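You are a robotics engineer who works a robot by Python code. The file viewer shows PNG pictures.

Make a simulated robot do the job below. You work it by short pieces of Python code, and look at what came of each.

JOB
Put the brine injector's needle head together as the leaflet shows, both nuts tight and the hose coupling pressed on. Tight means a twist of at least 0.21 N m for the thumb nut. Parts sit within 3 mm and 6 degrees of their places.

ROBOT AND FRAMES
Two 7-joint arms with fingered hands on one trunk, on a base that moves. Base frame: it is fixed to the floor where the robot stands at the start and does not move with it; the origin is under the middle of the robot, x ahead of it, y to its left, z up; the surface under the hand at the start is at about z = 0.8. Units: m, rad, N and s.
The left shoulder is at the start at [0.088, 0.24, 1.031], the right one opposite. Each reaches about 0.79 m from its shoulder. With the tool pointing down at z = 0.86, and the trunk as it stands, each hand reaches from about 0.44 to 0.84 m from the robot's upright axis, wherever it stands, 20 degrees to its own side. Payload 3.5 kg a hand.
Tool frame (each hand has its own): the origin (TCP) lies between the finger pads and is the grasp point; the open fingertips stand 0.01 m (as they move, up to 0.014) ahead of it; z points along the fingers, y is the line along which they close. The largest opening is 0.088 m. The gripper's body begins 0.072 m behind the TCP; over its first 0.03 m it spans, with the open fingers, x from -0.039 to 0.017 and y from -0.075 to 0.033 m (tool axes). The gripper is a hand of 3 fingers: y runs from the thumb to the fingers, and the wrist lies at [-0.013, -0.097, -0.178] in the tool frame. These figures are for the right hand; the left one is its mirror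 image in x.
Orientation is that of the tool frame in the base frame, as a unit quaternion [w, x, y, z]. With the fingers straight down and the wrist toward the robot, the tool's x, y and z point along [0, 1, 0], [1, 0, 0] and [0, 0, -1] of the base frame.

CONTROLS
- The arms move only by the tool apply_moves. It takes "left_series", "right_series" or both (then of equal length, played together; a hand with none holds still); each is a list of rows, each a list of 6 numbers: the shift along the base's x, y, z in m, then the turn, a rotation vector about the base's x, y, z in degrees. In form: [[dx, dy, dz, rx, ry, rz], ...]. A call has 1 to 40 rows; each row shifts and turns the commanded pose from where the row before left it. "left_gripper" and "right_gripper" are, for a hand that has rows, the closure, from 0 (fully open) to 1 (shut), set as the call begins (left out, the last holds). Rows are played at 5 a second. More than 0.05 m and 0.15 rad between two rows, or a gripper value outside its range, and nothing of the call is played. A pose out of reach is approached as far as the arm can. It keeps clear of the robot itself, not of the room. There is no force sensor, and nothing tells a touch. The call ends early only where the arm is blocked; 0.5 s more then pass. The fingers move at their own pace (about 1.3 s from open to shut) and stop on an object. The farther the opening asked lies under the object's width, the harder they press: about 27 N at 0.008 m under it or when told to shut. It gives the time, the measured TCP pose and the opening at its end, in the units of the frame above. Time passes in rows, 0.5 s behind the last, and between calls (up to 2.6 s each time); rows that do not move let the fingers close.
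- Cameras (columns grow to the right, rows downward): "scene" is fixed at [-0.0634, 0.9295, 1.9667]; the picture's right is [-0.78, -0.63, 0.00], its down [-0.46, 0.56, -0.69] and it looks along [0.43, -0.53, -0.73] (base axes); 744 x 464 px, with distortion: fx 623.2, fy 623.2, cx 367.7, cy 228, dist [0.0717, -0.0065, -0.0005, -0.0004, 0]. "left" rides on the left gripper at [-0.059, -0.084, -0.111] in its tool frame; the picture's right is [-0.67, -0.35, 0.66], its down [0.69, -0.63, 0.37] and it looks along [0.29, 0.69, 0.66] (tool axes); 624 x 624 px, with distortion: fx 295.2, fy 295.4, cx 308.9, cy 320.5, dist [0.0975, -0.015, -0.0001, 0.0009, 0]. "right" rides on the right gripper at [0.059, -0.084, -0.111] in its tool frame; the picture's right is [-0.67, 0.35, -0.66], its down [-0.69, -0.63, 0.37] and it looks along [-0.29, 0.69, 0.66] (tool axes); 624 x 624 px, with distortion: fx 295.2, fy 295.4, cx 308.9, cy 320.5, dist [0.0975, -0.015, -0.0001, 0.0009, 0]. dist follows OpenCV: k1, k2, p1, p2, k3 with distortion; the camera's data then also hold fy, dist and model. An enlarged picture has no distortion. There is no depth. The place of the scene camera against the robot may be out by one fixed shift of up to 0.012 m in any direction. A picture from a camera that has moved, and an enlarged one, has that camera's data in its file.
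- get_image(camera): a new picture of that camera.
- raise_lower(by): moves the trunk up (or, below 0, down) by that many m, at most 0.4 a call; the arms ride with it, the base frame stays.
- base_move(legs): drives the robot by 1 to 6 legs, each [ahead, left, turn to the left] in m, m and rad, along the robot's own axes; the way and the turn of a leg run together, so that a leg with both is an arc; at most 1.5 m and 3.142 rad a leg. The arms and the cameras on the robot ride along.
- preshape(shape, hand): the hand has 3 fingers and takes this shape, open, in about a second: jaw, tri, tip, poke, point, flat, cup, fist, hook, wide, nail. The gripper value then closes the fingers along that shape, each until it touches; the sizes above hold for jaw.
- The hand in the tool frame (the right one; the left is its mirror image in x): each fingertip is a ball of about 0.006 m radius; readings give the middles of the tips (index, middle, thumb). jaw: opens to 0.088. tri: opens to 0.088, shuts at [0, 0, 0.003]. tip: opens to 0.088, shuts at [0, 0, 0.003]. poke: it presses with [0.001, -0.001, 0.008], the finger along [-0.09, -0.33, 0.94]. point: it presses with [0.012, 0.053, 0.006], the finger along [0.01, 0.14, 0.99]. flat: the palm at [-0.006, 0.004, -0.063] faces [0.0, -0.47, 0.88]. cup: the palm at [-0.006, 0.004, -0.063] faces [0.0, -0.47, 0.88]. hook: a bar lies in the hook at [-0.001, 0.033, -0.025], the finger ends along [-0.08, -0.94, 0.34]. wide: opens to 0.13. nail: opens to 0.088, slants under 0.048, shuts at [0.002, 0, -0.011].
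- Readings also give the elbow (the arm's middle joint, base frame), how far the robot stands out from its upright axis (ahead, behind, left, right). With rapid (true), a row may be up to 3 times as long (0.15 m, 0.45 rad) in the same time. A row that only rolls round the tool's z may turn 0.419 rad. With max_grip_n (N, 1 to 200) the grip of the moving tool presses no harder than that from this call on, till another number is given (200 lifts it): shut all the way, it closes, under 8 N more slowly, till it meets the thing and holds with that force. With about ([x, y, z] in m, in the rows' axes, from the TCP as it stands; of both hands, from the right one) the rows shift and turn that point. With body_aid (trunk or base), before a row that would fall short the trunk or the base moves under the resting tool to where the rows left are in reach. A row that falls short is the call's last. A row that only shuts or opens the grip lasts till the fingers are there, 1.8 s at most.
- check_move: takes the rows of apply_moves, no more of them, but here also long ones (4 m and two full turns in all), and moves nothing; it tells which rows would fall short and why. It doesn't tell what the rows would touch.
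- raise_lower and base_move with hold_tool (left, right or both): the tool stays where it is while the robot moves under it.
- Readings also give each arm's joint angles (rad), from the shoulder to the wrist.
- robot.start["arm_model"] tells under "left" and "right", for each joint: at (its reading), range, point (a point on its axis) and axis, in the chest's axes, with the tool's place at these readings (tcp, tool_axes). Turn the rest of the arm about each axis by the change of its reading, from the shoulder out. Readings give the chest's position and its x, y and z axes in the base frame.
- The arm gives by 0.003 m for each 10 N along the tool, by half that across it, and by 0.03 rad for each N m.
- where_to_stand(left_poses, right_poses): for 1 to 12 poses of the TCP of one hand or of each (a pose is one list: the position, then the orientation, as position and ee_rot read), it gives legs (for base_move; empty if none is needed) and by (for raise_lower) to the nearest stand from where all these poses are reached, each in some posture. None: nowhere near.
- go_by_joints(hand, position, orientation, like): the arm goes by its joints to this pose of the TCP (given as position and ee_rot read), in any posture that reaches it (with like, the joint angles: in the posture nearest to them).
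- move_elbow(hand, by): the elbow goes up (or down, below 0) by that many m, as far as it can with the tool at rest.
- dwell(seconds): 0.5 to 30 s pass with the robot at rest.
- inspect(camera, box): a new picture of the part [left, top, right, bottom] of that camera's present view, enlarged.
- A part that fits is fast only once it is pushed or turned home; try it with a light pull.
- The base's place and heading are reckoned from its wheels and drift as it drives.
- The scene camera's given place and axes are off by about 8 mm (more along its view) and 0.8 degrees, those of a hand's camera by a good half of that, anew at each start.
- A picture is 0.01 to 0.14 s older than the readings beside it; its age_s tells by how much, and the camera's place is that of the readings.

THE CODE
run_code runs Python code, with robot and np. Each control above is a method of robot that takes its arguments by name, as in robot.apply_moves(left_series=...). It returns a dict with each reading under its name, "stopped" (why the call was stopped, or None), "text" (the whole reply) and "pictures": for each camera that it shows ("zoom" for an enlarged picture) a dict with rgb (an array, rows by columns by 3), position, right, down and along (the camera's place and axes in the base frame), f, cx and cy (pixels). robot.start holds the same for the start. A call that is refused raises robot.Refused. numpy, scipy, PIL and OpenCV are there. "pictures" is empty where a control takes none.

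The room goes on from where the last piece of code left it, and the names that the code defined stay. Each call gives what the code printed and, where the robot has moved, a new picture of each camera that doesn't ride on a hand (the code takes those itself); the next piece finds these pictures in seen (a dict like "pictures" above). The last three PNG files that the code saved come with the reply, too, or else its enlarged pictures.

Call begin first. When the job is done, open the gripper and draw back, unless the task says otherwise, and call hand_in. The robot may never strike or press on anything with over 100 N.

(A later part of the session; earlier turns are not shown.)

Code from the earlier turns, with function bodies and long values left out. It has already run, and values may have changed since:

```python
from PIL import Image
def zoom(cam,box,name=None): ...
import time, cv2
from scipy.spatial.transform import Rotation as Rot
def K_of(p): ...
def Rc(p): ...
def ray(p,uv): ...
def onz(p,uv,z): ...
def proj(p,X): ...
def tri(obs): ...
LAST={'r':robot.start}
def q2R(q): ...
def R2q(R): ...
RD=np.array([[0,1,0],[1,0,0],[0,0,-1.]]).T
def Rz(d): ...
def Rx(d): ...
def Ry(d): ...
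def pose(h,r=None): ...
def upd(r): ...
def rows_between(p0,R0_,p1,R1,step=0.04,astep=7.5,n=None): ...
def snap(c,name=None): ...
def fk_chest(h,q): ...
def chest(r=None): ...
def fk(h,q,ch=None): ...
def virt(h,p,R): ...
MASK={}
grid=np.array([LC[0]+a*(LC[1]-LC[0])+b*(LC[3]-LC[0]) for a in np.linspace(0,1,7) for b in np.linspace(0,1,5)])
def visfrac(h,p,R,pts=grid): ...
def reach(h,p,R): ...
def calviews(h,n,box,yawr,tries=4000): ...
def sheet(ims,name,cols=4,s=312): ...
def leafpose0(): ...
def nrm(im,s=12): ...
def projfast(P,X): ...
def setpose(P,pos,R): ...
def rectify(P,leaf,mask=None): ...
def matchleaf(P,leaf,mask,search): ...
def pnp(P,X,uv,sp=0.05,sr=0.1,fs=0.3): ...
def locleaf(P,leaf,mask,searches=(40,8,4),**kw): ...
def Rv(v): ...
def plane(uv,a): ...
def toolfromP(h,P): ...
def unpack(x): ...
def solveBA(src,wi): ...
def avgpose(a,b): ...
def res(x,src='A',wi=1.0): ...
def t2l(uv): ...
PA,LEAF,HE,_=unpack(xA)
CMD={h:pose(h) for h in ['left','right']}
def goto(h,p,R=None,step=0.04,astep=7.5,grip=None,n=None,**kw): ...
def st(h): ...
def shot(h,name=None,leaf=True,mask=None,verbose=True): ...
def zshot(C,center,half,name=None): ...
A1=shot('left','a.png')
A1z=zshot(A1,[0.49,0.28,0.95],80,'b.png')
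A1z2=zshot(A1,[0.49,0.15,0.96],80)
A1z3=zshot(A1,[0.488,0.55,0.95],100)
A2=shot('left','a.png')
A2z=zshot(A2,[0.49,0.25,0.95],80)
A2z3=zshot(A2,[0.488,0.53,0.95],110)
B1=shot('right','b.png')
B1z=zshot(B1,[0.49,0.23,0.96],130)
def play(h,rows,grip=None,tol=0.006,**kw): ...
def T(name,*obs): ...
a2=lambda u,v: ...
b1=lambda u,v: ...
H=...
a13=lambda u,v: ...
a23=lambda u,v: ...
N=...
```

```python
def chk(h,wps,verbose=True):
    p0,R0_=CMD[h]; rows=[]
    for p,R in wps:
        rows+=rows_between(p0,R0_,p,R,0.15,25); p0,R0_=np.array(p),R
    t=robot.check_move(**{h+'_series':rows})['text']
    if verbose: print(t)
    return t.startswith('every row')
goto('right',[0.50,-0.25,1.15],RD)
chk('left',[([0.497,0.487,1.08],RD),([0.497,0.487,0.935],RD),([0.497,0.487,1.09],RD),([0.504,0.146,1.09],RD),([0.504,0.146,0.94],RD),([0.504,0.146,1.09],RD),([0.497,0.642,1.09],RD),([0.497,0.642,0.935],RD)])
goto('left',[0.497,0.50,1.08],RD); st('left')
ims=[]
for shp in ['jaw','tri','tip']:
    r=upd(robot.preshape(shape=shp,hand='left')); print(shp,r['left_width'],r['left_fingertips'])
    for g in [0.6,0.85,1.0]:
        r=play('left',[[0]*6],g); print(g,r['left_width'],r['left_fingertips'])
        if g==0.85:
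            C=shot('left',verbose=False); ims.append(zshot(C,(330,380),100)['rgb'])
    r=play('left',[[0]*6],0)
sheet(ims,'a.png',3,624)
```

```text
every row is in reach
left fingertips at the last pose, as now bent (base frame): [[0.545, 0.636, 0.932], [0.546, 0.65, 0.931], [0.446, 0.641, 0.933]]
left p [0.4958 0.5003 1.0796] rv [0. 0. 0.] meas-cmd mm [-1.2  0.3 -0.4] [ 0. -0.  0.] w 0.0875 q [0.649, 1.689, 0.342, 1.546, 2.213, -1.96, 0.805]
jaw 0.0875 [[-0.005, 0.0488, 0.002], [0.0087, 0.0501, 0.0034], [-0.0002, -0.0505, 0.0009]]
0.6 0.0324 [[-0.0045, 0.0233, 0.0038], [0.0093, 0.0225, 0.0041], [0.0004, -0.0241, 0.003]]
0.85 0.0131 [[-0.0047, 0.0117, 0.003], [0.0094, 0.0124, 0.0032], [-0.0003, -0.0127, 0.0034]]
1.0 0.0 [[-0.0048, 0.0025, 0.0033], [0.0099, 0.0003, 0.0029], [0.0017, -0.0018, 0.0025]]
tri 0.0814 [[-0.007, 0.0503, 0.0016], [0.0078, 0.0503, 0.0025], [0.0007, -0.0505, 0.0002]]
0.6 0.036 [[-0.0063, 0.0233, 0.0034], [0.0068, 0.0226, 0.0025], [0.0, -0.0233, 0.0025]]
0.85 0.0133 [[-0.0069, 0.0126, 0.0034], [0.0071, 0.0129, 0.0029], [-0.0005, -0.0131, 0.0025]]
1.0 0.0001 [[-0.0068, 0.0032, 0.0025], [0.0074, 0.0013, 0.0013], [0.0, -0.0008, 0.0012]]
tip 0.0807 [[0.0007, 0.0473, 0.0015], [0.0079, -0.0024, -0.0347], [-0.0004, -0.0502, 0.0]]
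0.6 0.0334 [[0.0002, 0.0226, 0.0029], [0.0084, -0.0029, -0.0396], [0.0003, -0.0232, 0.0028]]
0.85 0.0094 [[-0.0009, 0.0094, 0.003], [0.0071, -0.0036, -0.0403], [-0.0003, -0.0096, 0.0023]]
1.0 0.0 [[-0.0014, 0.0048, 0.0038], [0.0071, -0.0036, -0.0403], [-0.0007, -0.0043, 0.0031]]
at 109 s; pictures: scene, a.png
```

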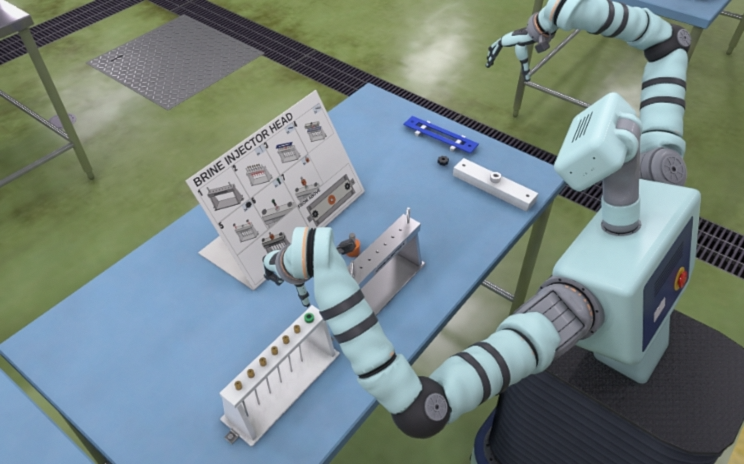

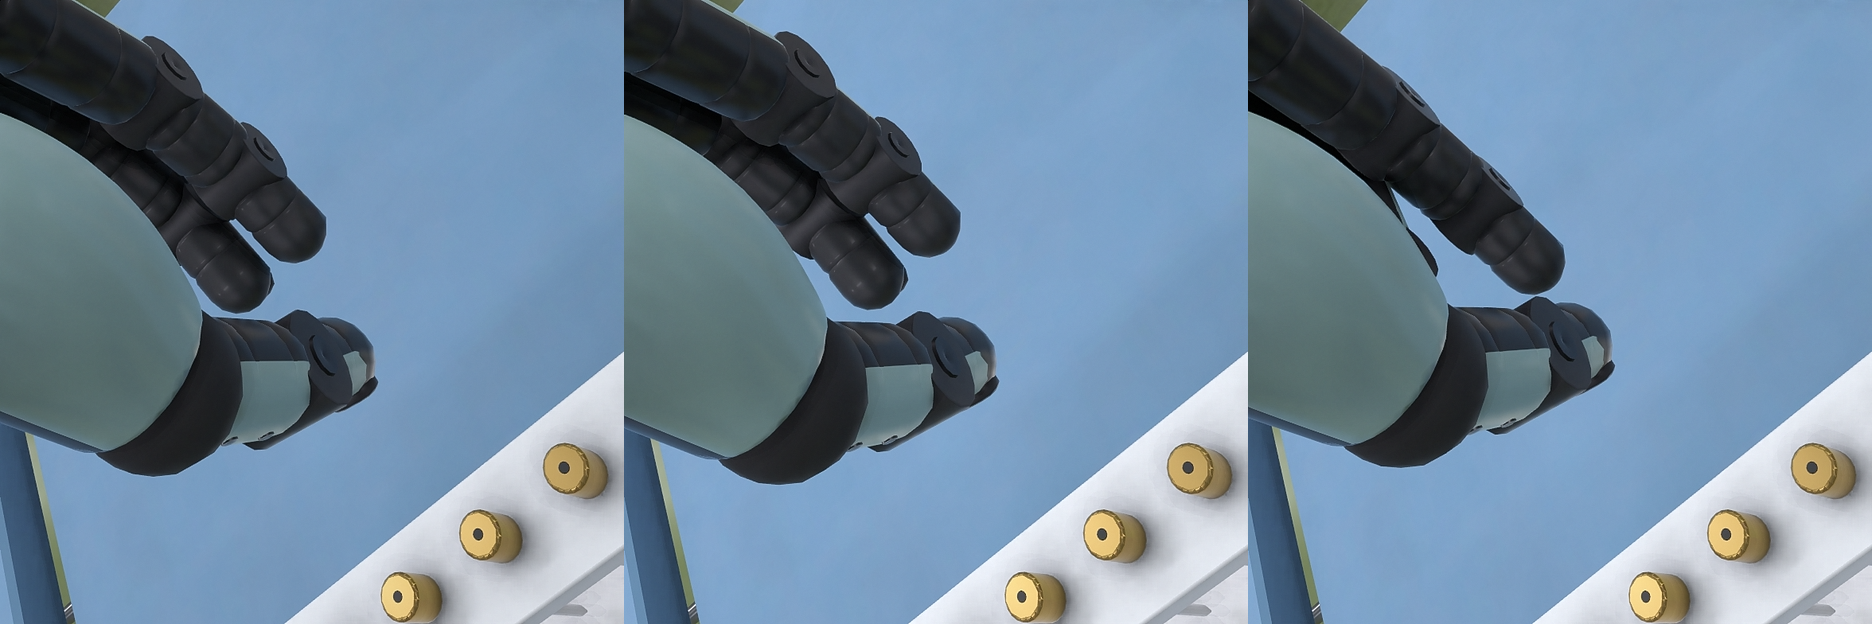

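```python
upd(robot.preshape(shape='tri',hand='left'))
goto('left',[0.47,0.64,1.04],RD,grip=0.55); st('left')
A3=shot('left','a.png'); A3z=zshot(A3,[0.497,0.53,0.93],130,'b.png')
goto('left',[0.53,0.60,1.05],RD); st('left')
A4=shot('left'); A4z=zshot(A4,[0.497,0.55,0.93],150,'c.png')
```

```text
left p [0.4701 0.6393 1.0401] rv [0. 0. 0.] meas-cmd mm [ 0.1 -0.7  0.1] [-0.  0.  0.] w 0.0397 q [0.602, 1.532, 0.571, 1.148, 2.073, -2.108, 0.393]
 leaf 30 0.03 vis-meas [-0.76 -0.68  0.11] vis-cmd [-1.01 -0.76  0.04] [ 0.01 -0.1  -0.1 ]
left p [0.5287 0.5975 1.0495] rv [-0.08  0.08 -0.08] meas-cmd mm [-1.3 -2.5 -0.5] [-0.08  0.08 -0.08] w 0.0398 q [0.965, 1.531, 0.162, 1.127, 2.025, -2.025, 0.452]
 leaf 42 0.03 vis-meas [ 0.17  0.11 -0.6 ] vis-cmd [-0.8  -1.96 -1.29] [ 0.05  0.15 -0.04]
at 115 s; pictures: scene, a.png, b.png, c.png
```

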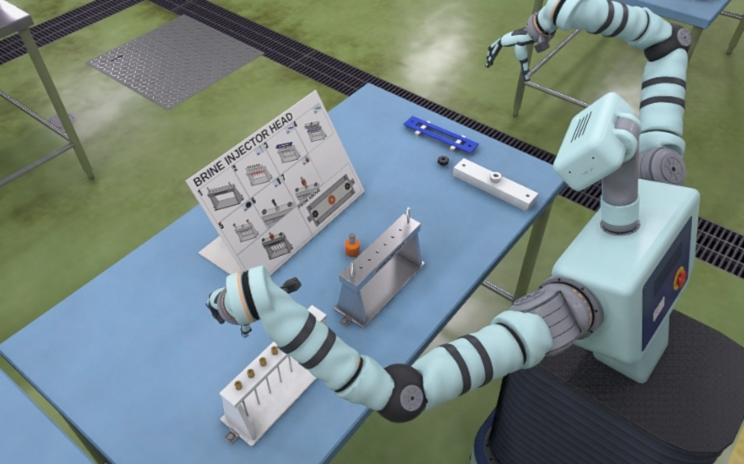

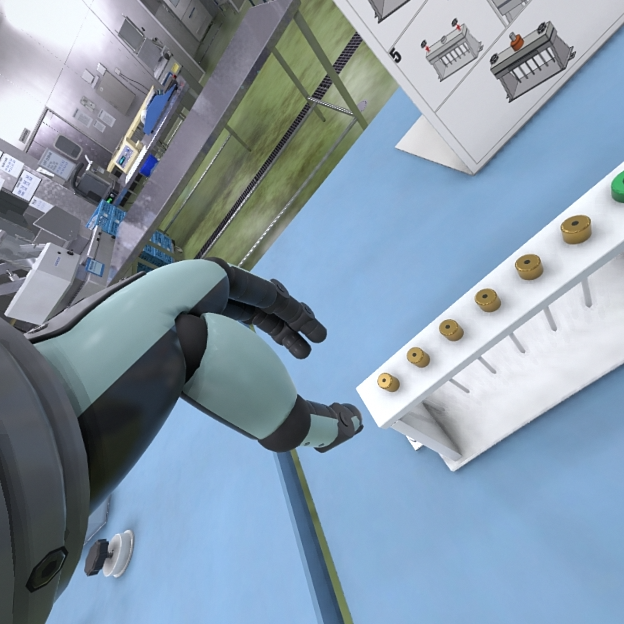

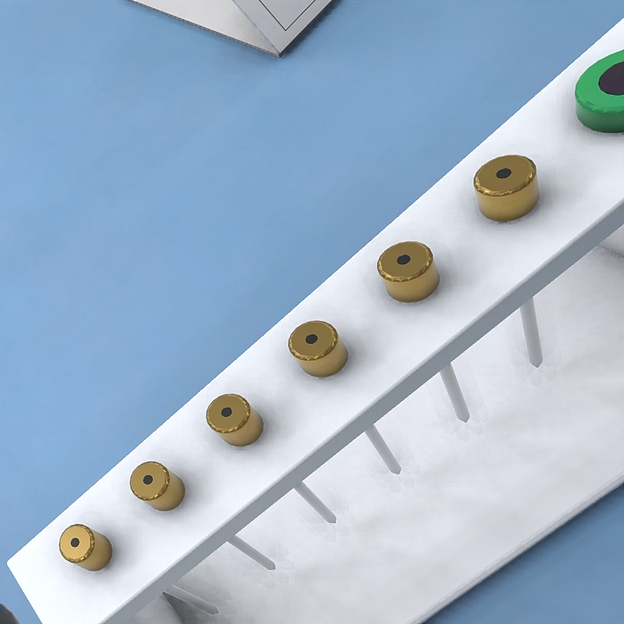

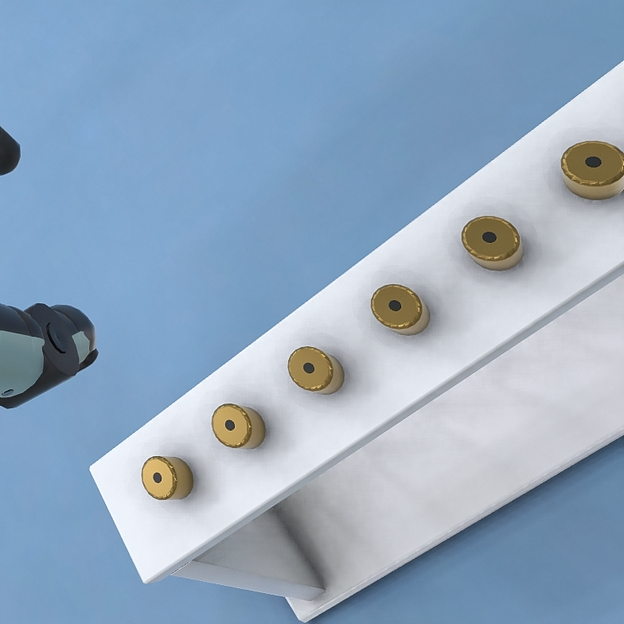

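```python
d3=[(503.5,173.5),(404,260),(311.5,339),(226.5,412),(148,480),(75,542.5)]
d4=[(593,162),(489,237.5),(394.5,305.5),(308.5,368),(230,425.5),(157.5,478)]
d1=[(1063.5,171),(1001,246.5),(938,323.5),(873.5,401.5),(808,481),(741.5,562)]
d2=[(372,833),None,(271,979.5),(218.5,1056),(164,1135.5),(108,1217)]
N=[]
for i in range(6):
    o=[(A3z,d3[i]),(A4z,d4[i]),a13(*d1[i])]+([a23(*d2[i])] if d2[i] else [])
    N.append(T('n%d'%i,*o))
T('rack corner',(A3z,(8,563)),(A4z,(89,468)),a13(684,561),a23(47,1239))
def zalong(P,xy,uv):
    o,v=ray(P,uv); t=(np.array(xy[:2])-o[:2])@v[:2]/(v[:2]@v[:2]); X=o+t*v; return X
for i,uv in enumerate([(538,367),(466,421),(398,473),(334,522),(274,569)]): print(zalong(A3z,N[i],uv))
def circ(c,r,n=48): 
    t=np.linspace(0,2*np.pi,n+1); return np.c_[c[0]+r*np.cos(t),c[1]+r*np.sin(t),np.full(n+1,c[2])]
def overlay(P,lines,name=None,scale=2,crop=None,col=(255,0,0)):
    im=cv2.resize(P['rgb'],None,fx=scale,fy=scale,interpolation=cv2.INTER_CUBIC).copy()
    for L in lines:
        uv=(projfast(P,np.array(L,float).reshape(-1,3))+0.5)*scale-0.5
        if len(uv)==1: cv2.drawMarker(im,tuple(int(round(a)) for a in uv[0]),col,cv2.MARKER_CROSS,10,1)
        else: cv2.polylines(im,[np.round(uv*16).astype(np.int32)],False,col,1,cv2.LINE_AA,4)
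    if crop: im=im[crop[1]*scale:crop[3]*scale,crop[0]*scale:crop[2]*scale]
    if name: Image.fromarray(im).save(name)
    return im
ez=np.array([0,0,1.])
_=overlay(A3z,[circ(n,0.0065) for n in N]+[circ(n-0.012*ez,0.0065) for n in N],'a.png')
```

```text
n0 [0.4987 0.4869 0.9408] [0.28 0.16 0.36 0.18]
n1 [0.4982 0.518  0.941 ] [0.1  0.16 0.25]
n2 [0.4977 0.549  0.9412] [0.19 0.27 0.37 0.16]
n3 [0.4972 0.5799 0.9414] [0.21 0.26 0.3  0.2 ]
n4 [0.4966 0.6108 0.9416] [0.18 0.28 0.2  0.26]
n5 [0.496  0.6415 0.9419] [0.23 0.33 0.22 0.24]
rack corner [0.5151 0.6714 0.9274] [0.19 0.51 0.12 0.44]
[0.4987 0.4869 0.8113]
[0.4982 0.518  0.8127]
[0.4977 0.5491 0.813 ]
[0.4972 0.5801 0.8136]
[0.4965 0.6112 0.8135]
at 115 s; pictures: a.png
```

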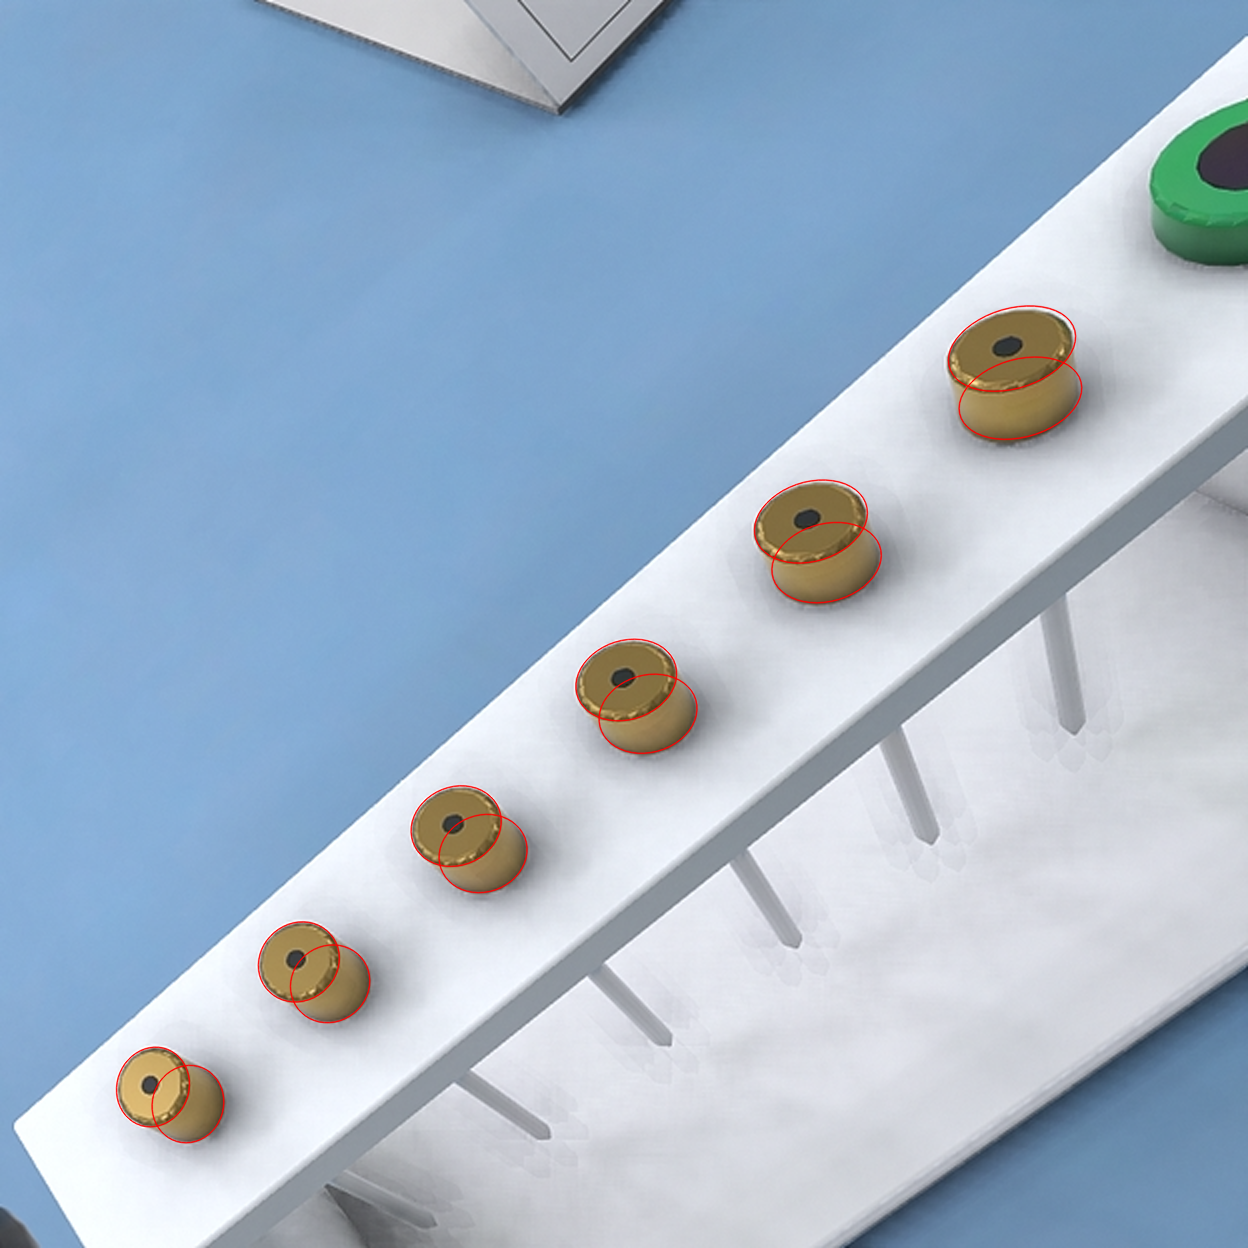

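```python
def sync(h,C):
    CMD[h]=(np.array(C['tool'][0]),np.array(C['tool'][1]))
def servo(h,p,R=None,tol=0.0005,it=3,step=0.04,verbose=True,**kw):
    if R is None: R=CMD[h][1]
    goto(h,p,R,step=step,**kw)
    for k in range(it+1):
        C=shot(h,verbose=False); e=C['tool'][0]-np.array(p); er=Rot.from_matrix(C['tool'][1]@R.T).as_rotvec(degrees=True)
        if verbose: print('  servo',C['loc'],(e*1000).round(2),er.round(2))
        sync(h,C)
        if (np.linalg.norm(e)<(tol if C['loc'] else 0.0015) and np.linalg.norm(er)<0.4) or k==it: break
        goto(h,p,R)
    return C
chk('right',[([0.47,-0.10,1.0],Rz(35)@RD)])
goto('right',[0.47,-0.10,1.0],Rz(35)@RD); st('right')
B2=shot('right','b.png')
n=N[0]
goto('left',[n[0],n[1],1.0],RD,grip=0.62)
C=servo('left',[n[0]-0.0005,n[1],0.962],RD); st('left'); print(LAST['r']['left_fingertips'])
def tips(h,C=None):
    p,R=C['tool'] if C is not None else pose(h)
    return np.array(LAST['r'][h+'_fingertips'])@R.T+p
Z=zshot(C,[n[0],n[1],0.95],80)
_=overlay(Z,[circ(n,0.0065)]+[t for t in tips('left',C)],'a.png')
```

```text
every row is in reach
right fingertips at the last pose, as now bent (base frame): [[0.508, -0.067, 0.997], [0.517, -0.078, 0.996], [0.43, -0.128, 0.998]]
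right p [ 0.471  -0.0999  0.9973] rv [-0.25  0.41 35.08] meas-cmd mm [ 1.   0.1 -2.7] [-0.35  0.31  0.08] w 0.0877 q [2.208, 1.356, -1.443, 2.224, 1.939, -1.244, 1.183]
 leaf 146 0.07 vis-meas [0.67 1.07 0.34] vis-cmd [ 1.7   0.67 -2.94] [-0.38  0.23  0.17]
  servo True [-0.42 -0.68 -1.1 ] [-0.05 -0.2  -0.08]
  servo True [-0.05  0.66 -0.06] [-0.06 -0.09 -0.09]
  servo True [ 0.34 -0.4   0.17] [-0.   -0.1  -0.09]
  servo True [-0.14  0.14  0.63] [0.25 0.21 0.33]
left p [0.4994 0.4872 0.963 ] rv [0.24 0.24 0.32] meas-cmd mm [1.4 0.2 0.4] [-0.    0.04 -0.  ] w 0.0339 q [0.387, 1.379, 0.508, 1.803, 1.925, -1.899, 0.831]
[[-0.007, 0.0226, 0.002], [0.0062, 0.0234, 0.003], [0.0001, -0.0235, 0.0013]]
at 120 s; pictures: scene, b.png, a.png
```

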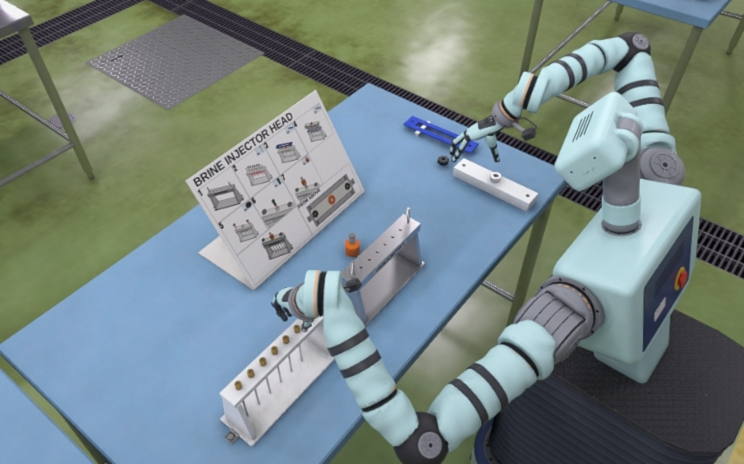

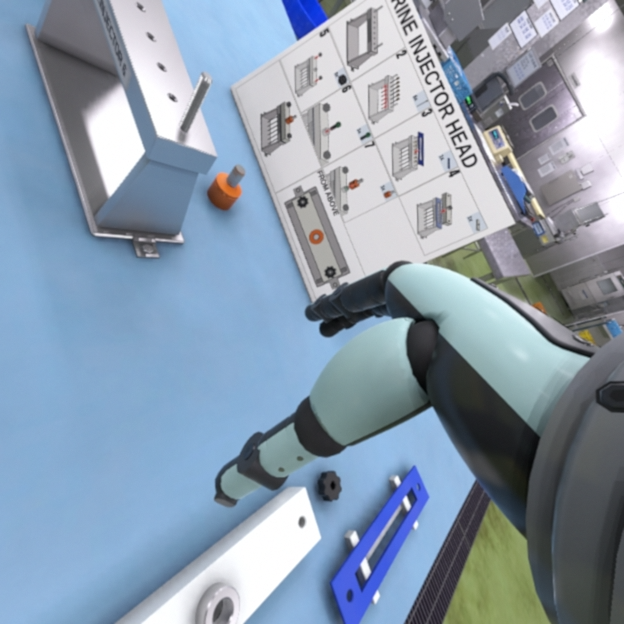

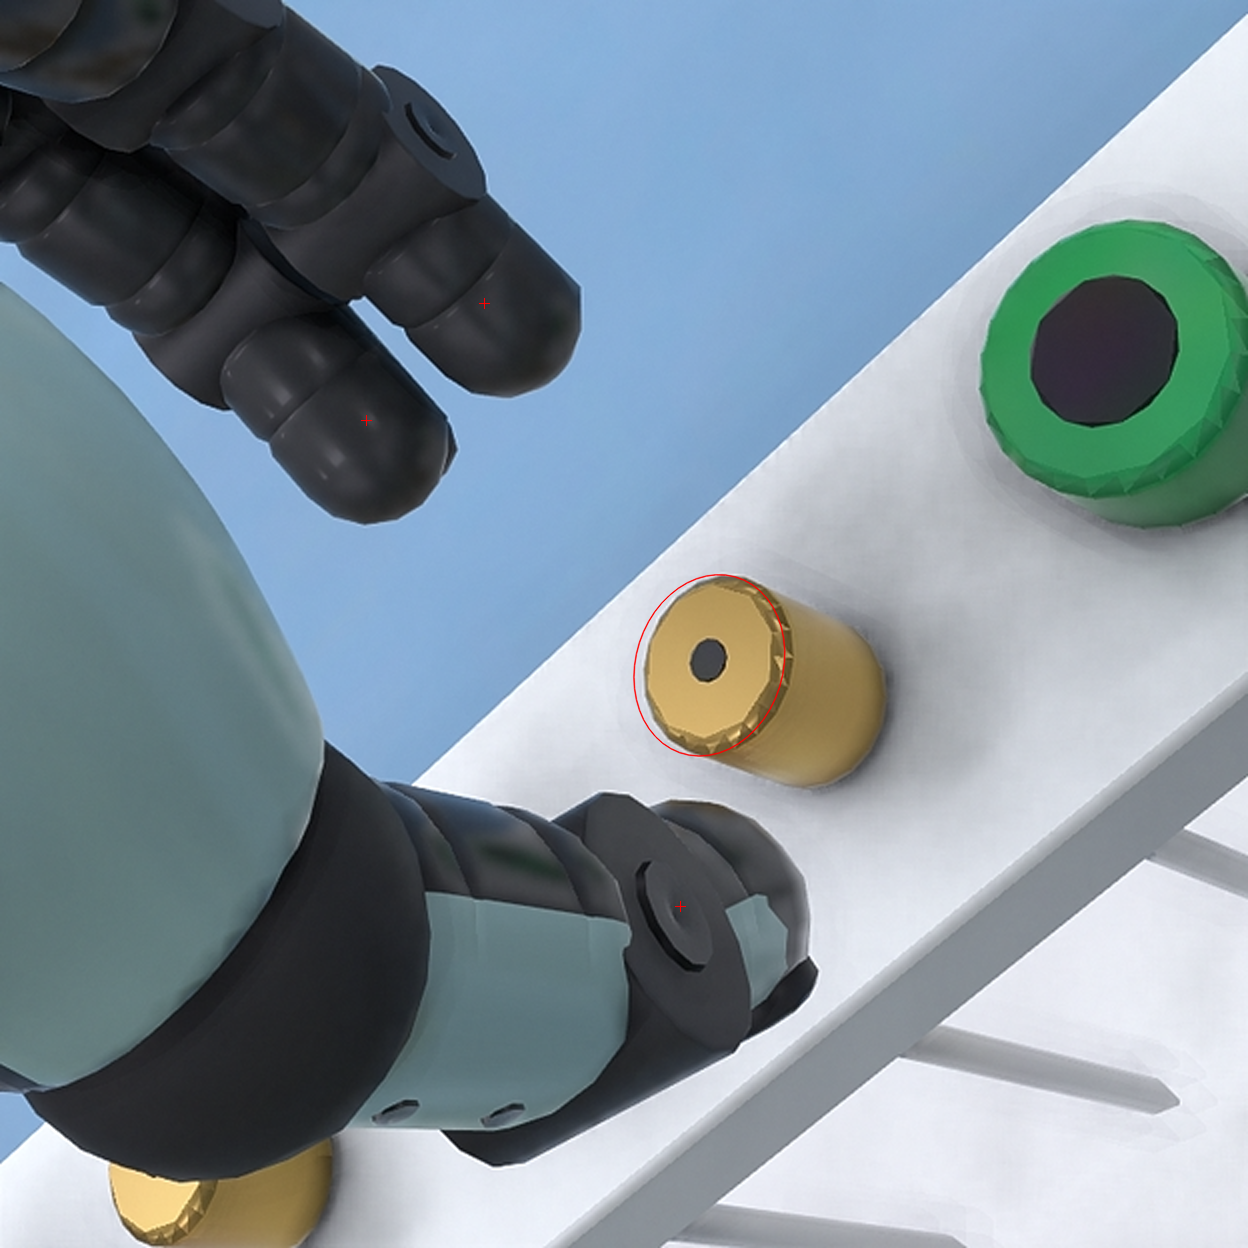

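```python
tg=np.array([h_+d*ez for h_ in H for d in (0,0.05,0.1)])
for p,R in [([0.50,-0.10,1.02],Rz(45)@Rx(15)@RD),([0.52,-0.10,1.02],Rz(55)@Rx(20)@RD),([0.52,-0.10,1.02],Rz(65)@Rx(10)@RD)]:
    print(visfrac('right',p,R,tg),visfrac('right',p,R),proj(virt('right',p,R),tg[[0,2,-3,-1]]).round().tolist(),chk('right',[(p,R)],False))
goto('right',[0.52,-0.10,1.02],Rz(55)@Rx(20)@RD); st('right')
B2=shot('right','b.png')
goto('left',[n[0]-0.0005,n[1],0.9395],RD,step=0.012)
C=shot('left')
r=play('left',[[0]*6]*2,1.0,max_grip_n=10); st('left'); print(r['left_fingertips'])
C=shot('left')
Z=zshot(C,[n[0],n[1],0.94],80)
_=overlay(Z,[circ(n,0.0065)]+[t for t in tips('left',C)],'a.png')
```

```text
0.9444444444444444 0.8 [[166.0, 108.0], [176.0, -8.0], [191.0, 191.0], [211.0, 80.0]] True
1.0 0.7142857142857143 [[210.0, 145.0], [222.0, 48.0], [217.0, 211.0], [235.0, 111.0]] True
1.0 0.5428571428571428 [[258.0, 133.0], [294.0, 45.0], [250.0, 198.0], [293.0, 107.0]] True
right p [ 0.5226 -0.0999  1.018 ] rv [18.36  9.73 54.57] meas-cmd mm [ 2.6  0.1 -2. ] [-0.1   0.06  0.17] w 0.0877 q [1.955, 1.267, -1.272, 1.73, 2.574, -1.26, 0.368]
 leaf 114 0.08 vis-meas [ 0.32  0.54 -0.39] vis-cmd [ 1.44 -0.15 -2.28] [-0.06  0.12  0.15]
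 leaf 42 0.03 vis-meas [-0.12 -0.16  0.29] vis-cmd [ 0.25 -0.18 -1.31] [-0.25 -0.04 -0.24]
left p [0.498  0.4858 0.9383] rv [-0.16  0.   -0.32] meas-cmd mm [-0.2 -1.1 -1.2] [-0.16 -0.   -0.32] w 0.0062 q [0.365, 1.306, 0.52, 1.831, 1.873, -1.89, 0.805]
[[-0.0074, 0.0095, 0.0028], [0.0086, 0.0077, 0.003], [-0.0003, -0.0101, 0.0021]]
 leaf 42 0.04 vis-meas [ 0.19  0.07 -0.24] vis-cmd [ 0.17 -0.37 -1.16] [-0.22 -0.03 -0.29]
at 124 s; pictures: scene, b.png, a.png
```

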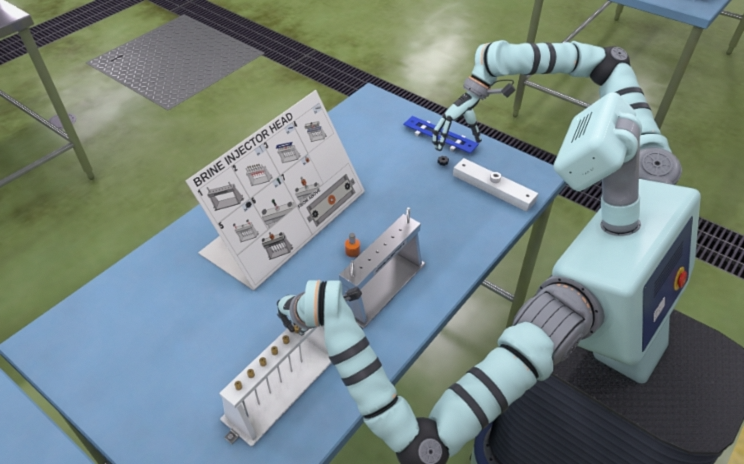

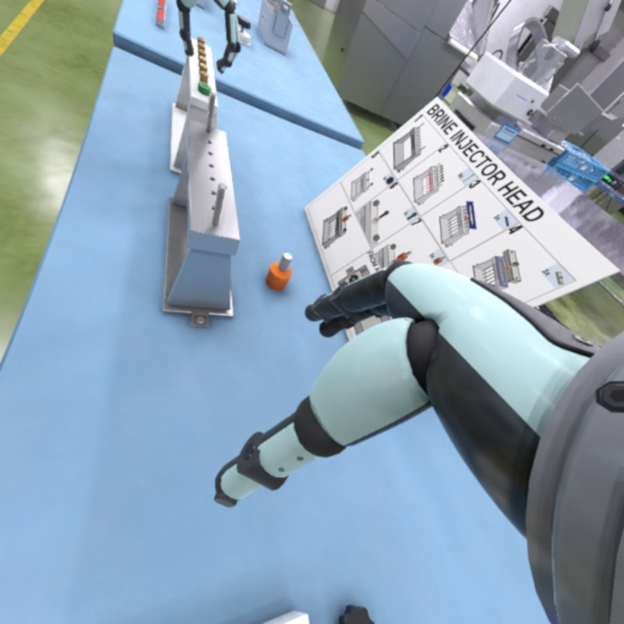

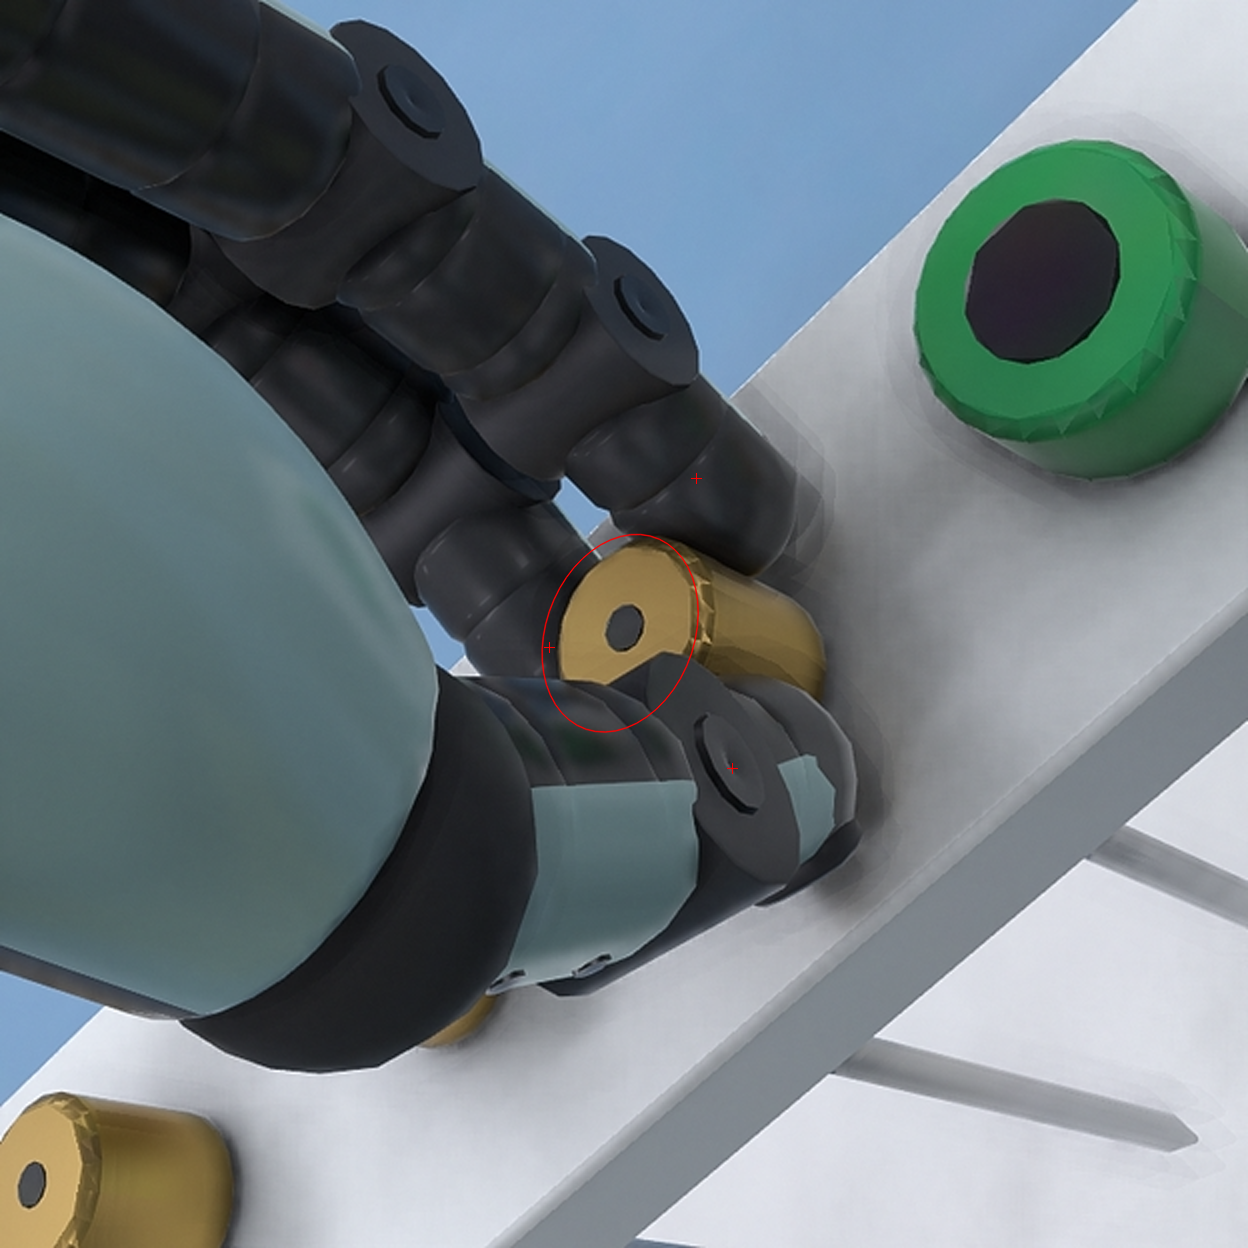

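```python
GR=dict(head=C['tool'][1].T@(N[0]-C['tool'][0]))
print(GR)
p=CMD['left'][0]
goto('left',p+[0,0,0.03],step=0.008)
goto('left',p+[0,0,0.135],step=0.015); st('left'); print(LAST['r']['left_fingertips'])
C=shot('left','a.png')
pt,Rt=C['tool']; hd=pt+Rt@GR['head']; tip=hd-0.128*ez
Z=zshot(C,(hd+tip)/2,80)
_=overlay(Z,[circ(hd,0.0065),tip],'b.png')
```

```text
{'head': array([ 0.0004,  0.0003, -0.0025])}
left p [0.4975 0.4857 1.073 ] rv [-0.16  0.   -0.32] meas-cmd mm [-0.7 -1.2 -1.5] [-0.16 -0.   -0.32] w 0.007 q [0.611, 1.686, 0.351, 1.6, 2.201, -1.925, 0.833]
[[-0.0067, 0.0071, 0.0021], [0.008, 0.007, 0.0029], [0.0, -0.0103, 0.0019]]
 leaf 105 0.03 vis-meas [-0.1   0.39  0.68] vis-cmd [-0.35 -0.81 -1.35] [-0.19 -0.05 -0.21]
at 127 s; pictures: scene, a.png, b.png
```

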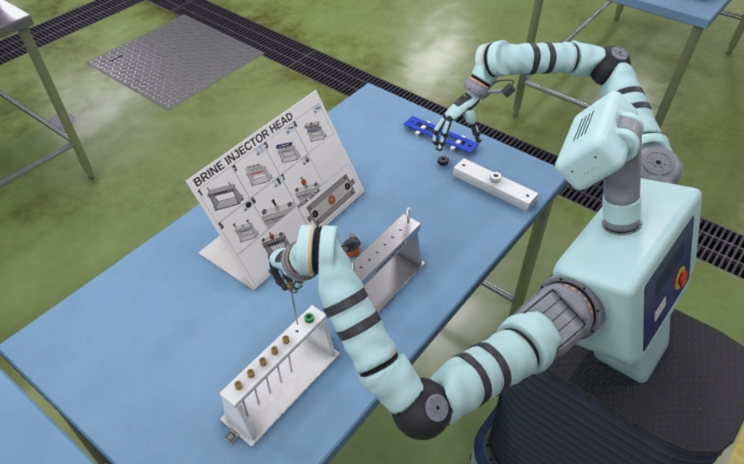

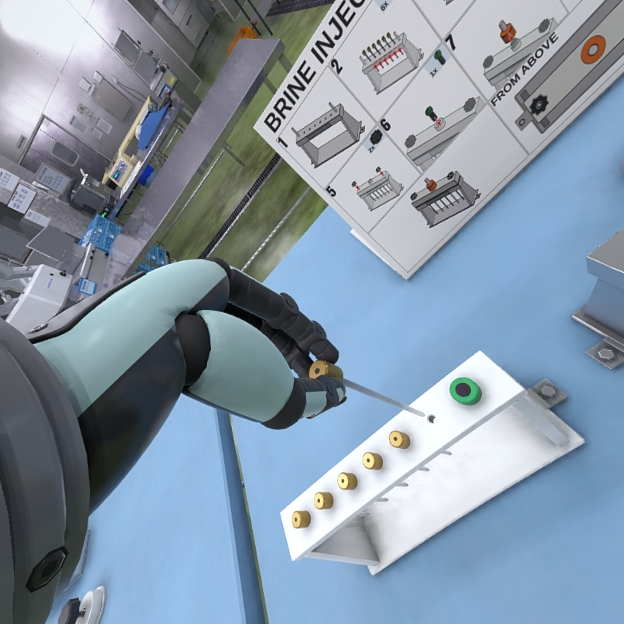

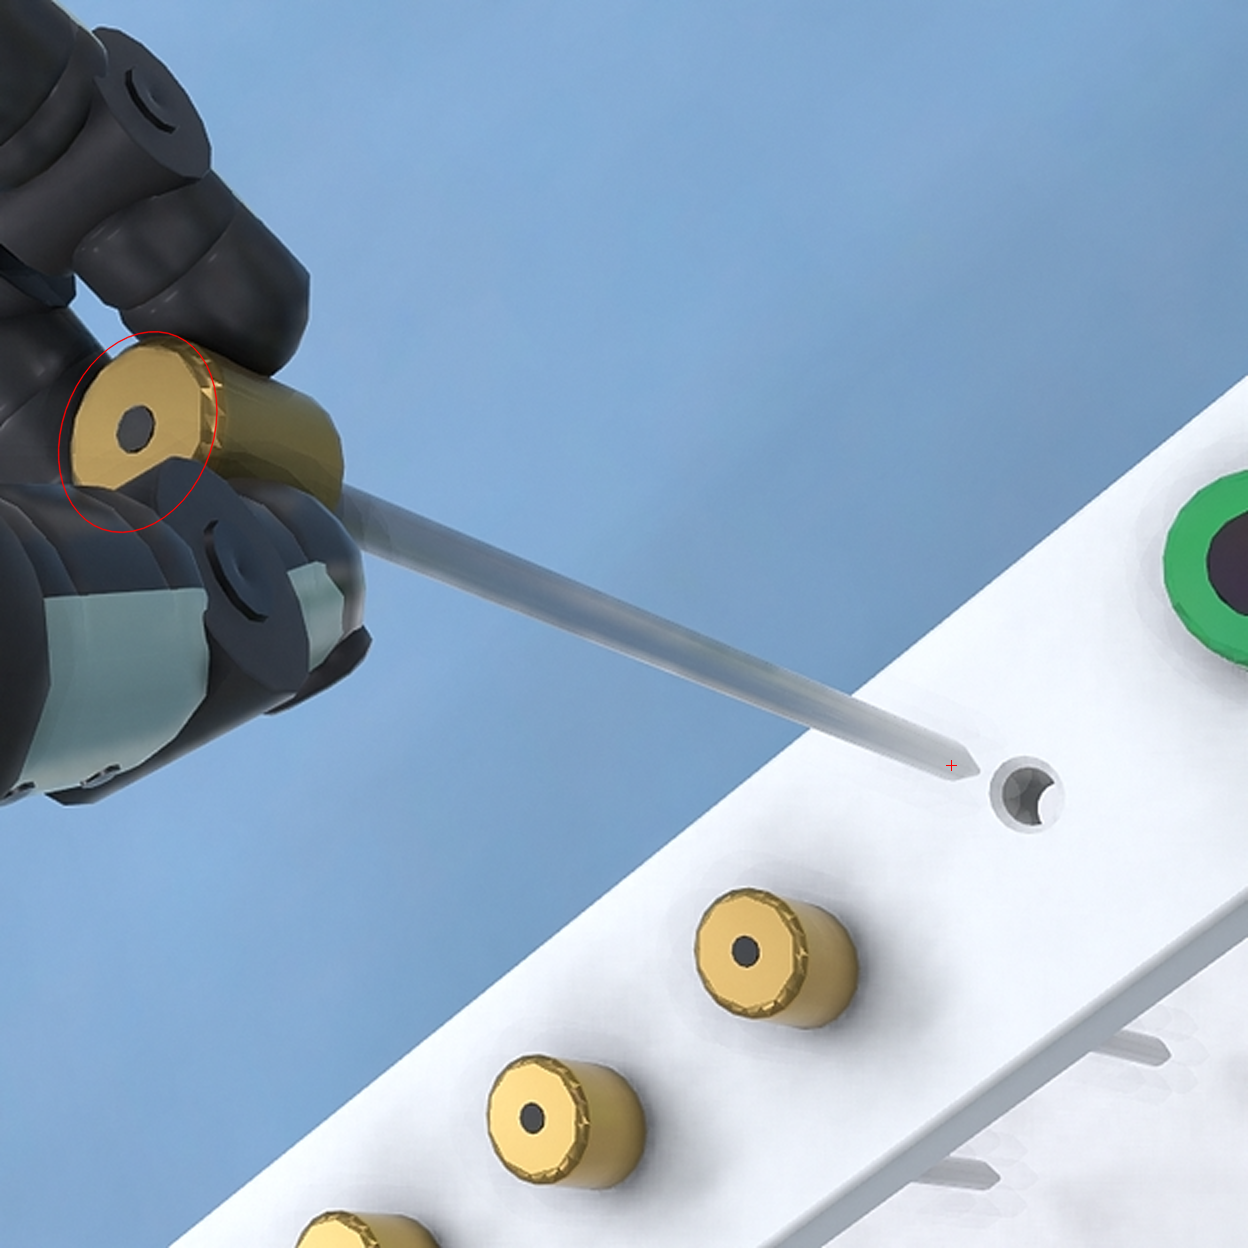

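```python
goto('right',[0.46,-0.10,1.02],Rz(45)@Rx(20)@RD); st('right')
sync('left',C)
goto('left',[0.498,0.487,1.13],RD,step=0.03)
hh=H[5]
goto('left',[hh[0],hh[1],1.13],RD,step=0.04)
C=servo('left',[hh[0]-0.0003,hh[1]-0.0004,1.075],RD,step=0.02,it=1); st('left')
B=shot('right','c.png')
pt,Rt=C['tool']; hd=pt+Rt@GR['head']; tip=hd-0.128*ez
ZLf=zshot(C,tip,52); ZRt=zshot(B,tip,52)
_=overlay(ZLf,[circ(hh,0.004),tip],'a.png',scale=1)
_=overlay(ZRt,[circ(hh,0.004),tip],'b.png',scale=1)
```

```text
right p [ 0.4604 -0.0997  1.0193] rv [19.05  8.02 44.37] meas-cmd mm [ 0.4  0.3 -0.7] [ 0.01  0.21 -0.13] w 0.0877 q [2.009, 1.443, -1.299, 2.072, 2.372, -1.087, 0.696]
  servo True [0.53 0.18 0.47] [0.04 0.01 0.11]
  servo True [0.09 0.1  0.09] [ 0.05 -0.03  0.11]
left p [0.5035 0.1452 1.0763] rv [ 0.08 -0.24  0.16] meas-cmd mm [-0.1 -0.4  1.2] [ 0.03 -0.21  0.06] w 0.0052 q [1.934, 1.173, -0.831, 2.025, 2.253, -2.274, 2.065]
 leaf 134 0.08 vis-meas [-0.04  0.6  -0.61] vis-cmd [ 0.29 -1.8  -1.48] [ 0.14  0.23 -0.01]
at 134 s; pictures: scene, c.png, a.png, b.png
```

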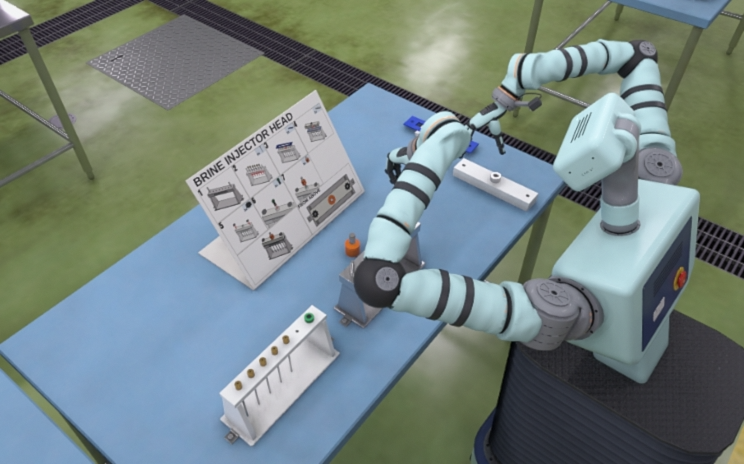

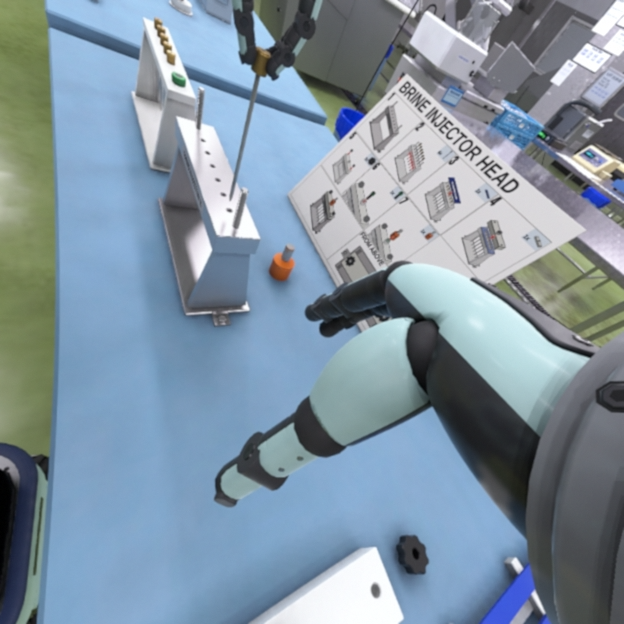

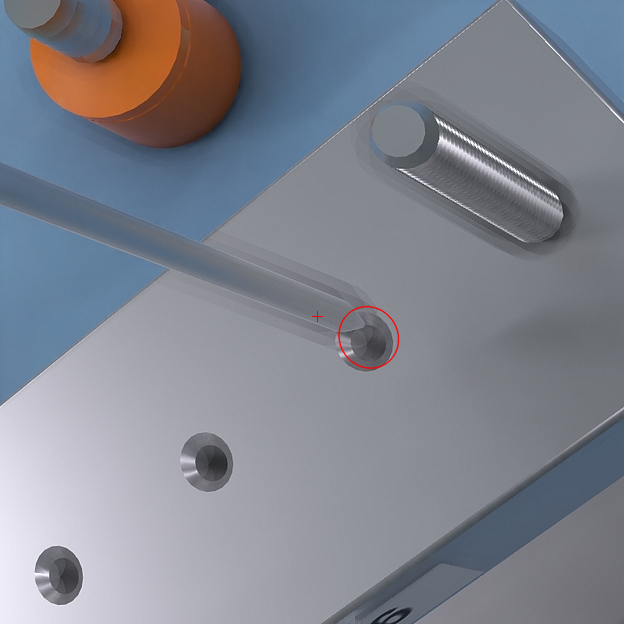

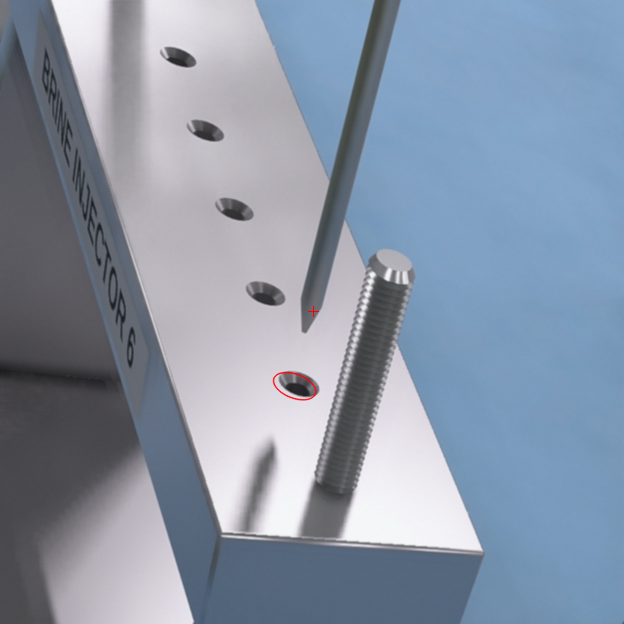

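```python
tp=T('tip',(ZLf,(363,326)),(ZRt,(304.5,332)))
ho=T('hole',(ZLf,(364,341.5)),(ZRt,(297.5,385)))
T('hole5',(ZLf,(206.5,462)),(ZRt,(265.5,293.5)))
T('stud',(ZLf,(398.5,131)),(ZRt,(393,262)))
print(tp-ho,tp-hd,np.linalg.norm(tp-hd))
```

```text
tip [0.5012 0.1423 0.9472] [0.79 0.79]
hole [0.5043 0.1468 0.9326] [0.46 0.46]
hole5 [0.504  0.1749 0.9328] [0.61 0.61]
stud [0.5047 0.1187 0.9786] [0.43 0.43]
[-0.003  -0.0045  0.0146] [-0.0027 -0.0036 -0.1304] 0.13046755619845288
at 134 s; pictures: none, as the robot has not moved
```

```python
H=[np.array(h_) for h_ in H]
def align_needle(C,tp,ho,gap):
    pt,Rt=C['tool']; hd=pt+Rt@GR['head']
    d=(tp-hd)/np.linalg.norm(tp-hd); ax=np.cross(d,-ez); dR=Rv(ax)
    GR['tip']=Rt.T@(tp-pt)
    R=dR@Rt; p=ho+gap*ez-R@GR['tip']
    print('lean',np.degrees(ax).round(2),'move',((p-pt)*1000).round(1))
    sync('left',C); goto('left',p,R,step=0.004)
def look2(hh,half=52):
    global C,B,ZLf,ZRt
    C=shot('left');B=shot('right',verbose=False)
    pt,Rt=C['tool']; tip=pt+Rt@GR['tip'] if 'tip' in GR else pt+Rt@GR['head']-0.1304*ez
    ZLf=zshot(C,hh,half); ZRt=zshot(B,hh+0.005*ez,half)
    a=overlay(ZLf,[tip],scale=1);b=overlay(ZRt,[tip],scale=1)
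    Image.fromarray(np.hstack([a,b])).save('a.png')
    print('pred tip px',proj(ZLf,tip).round(1),(proj(ZRt,tip)+[624,0]).round(1),'hole px',proj(ZLf,hh).round(1),(proj(ZRt,hh)+[624,0]).round(1),'tip-hole',((tip-hh)*1000).round(1))
align_needle(C,tp,ho,0.006)
look2(hh)
```

```text
lean [ 1.59 -1.17  0.  ] move [ 0.4  0.9 -8.6]
 leaf 71 0.04 vis-meas [-0.7  -0.68 -0.48] vis-cmd [-0.15 -0.69 -0.48] [-0.15  0.13  0.  ]
pred tip px [301.8 309.2] [935.6 311.1] hole px [317.4 316.2] [930.1 332.8] tip-hole [ 0.  -0.1  5. ]
at 135 s; pictures: scene, a.png
```

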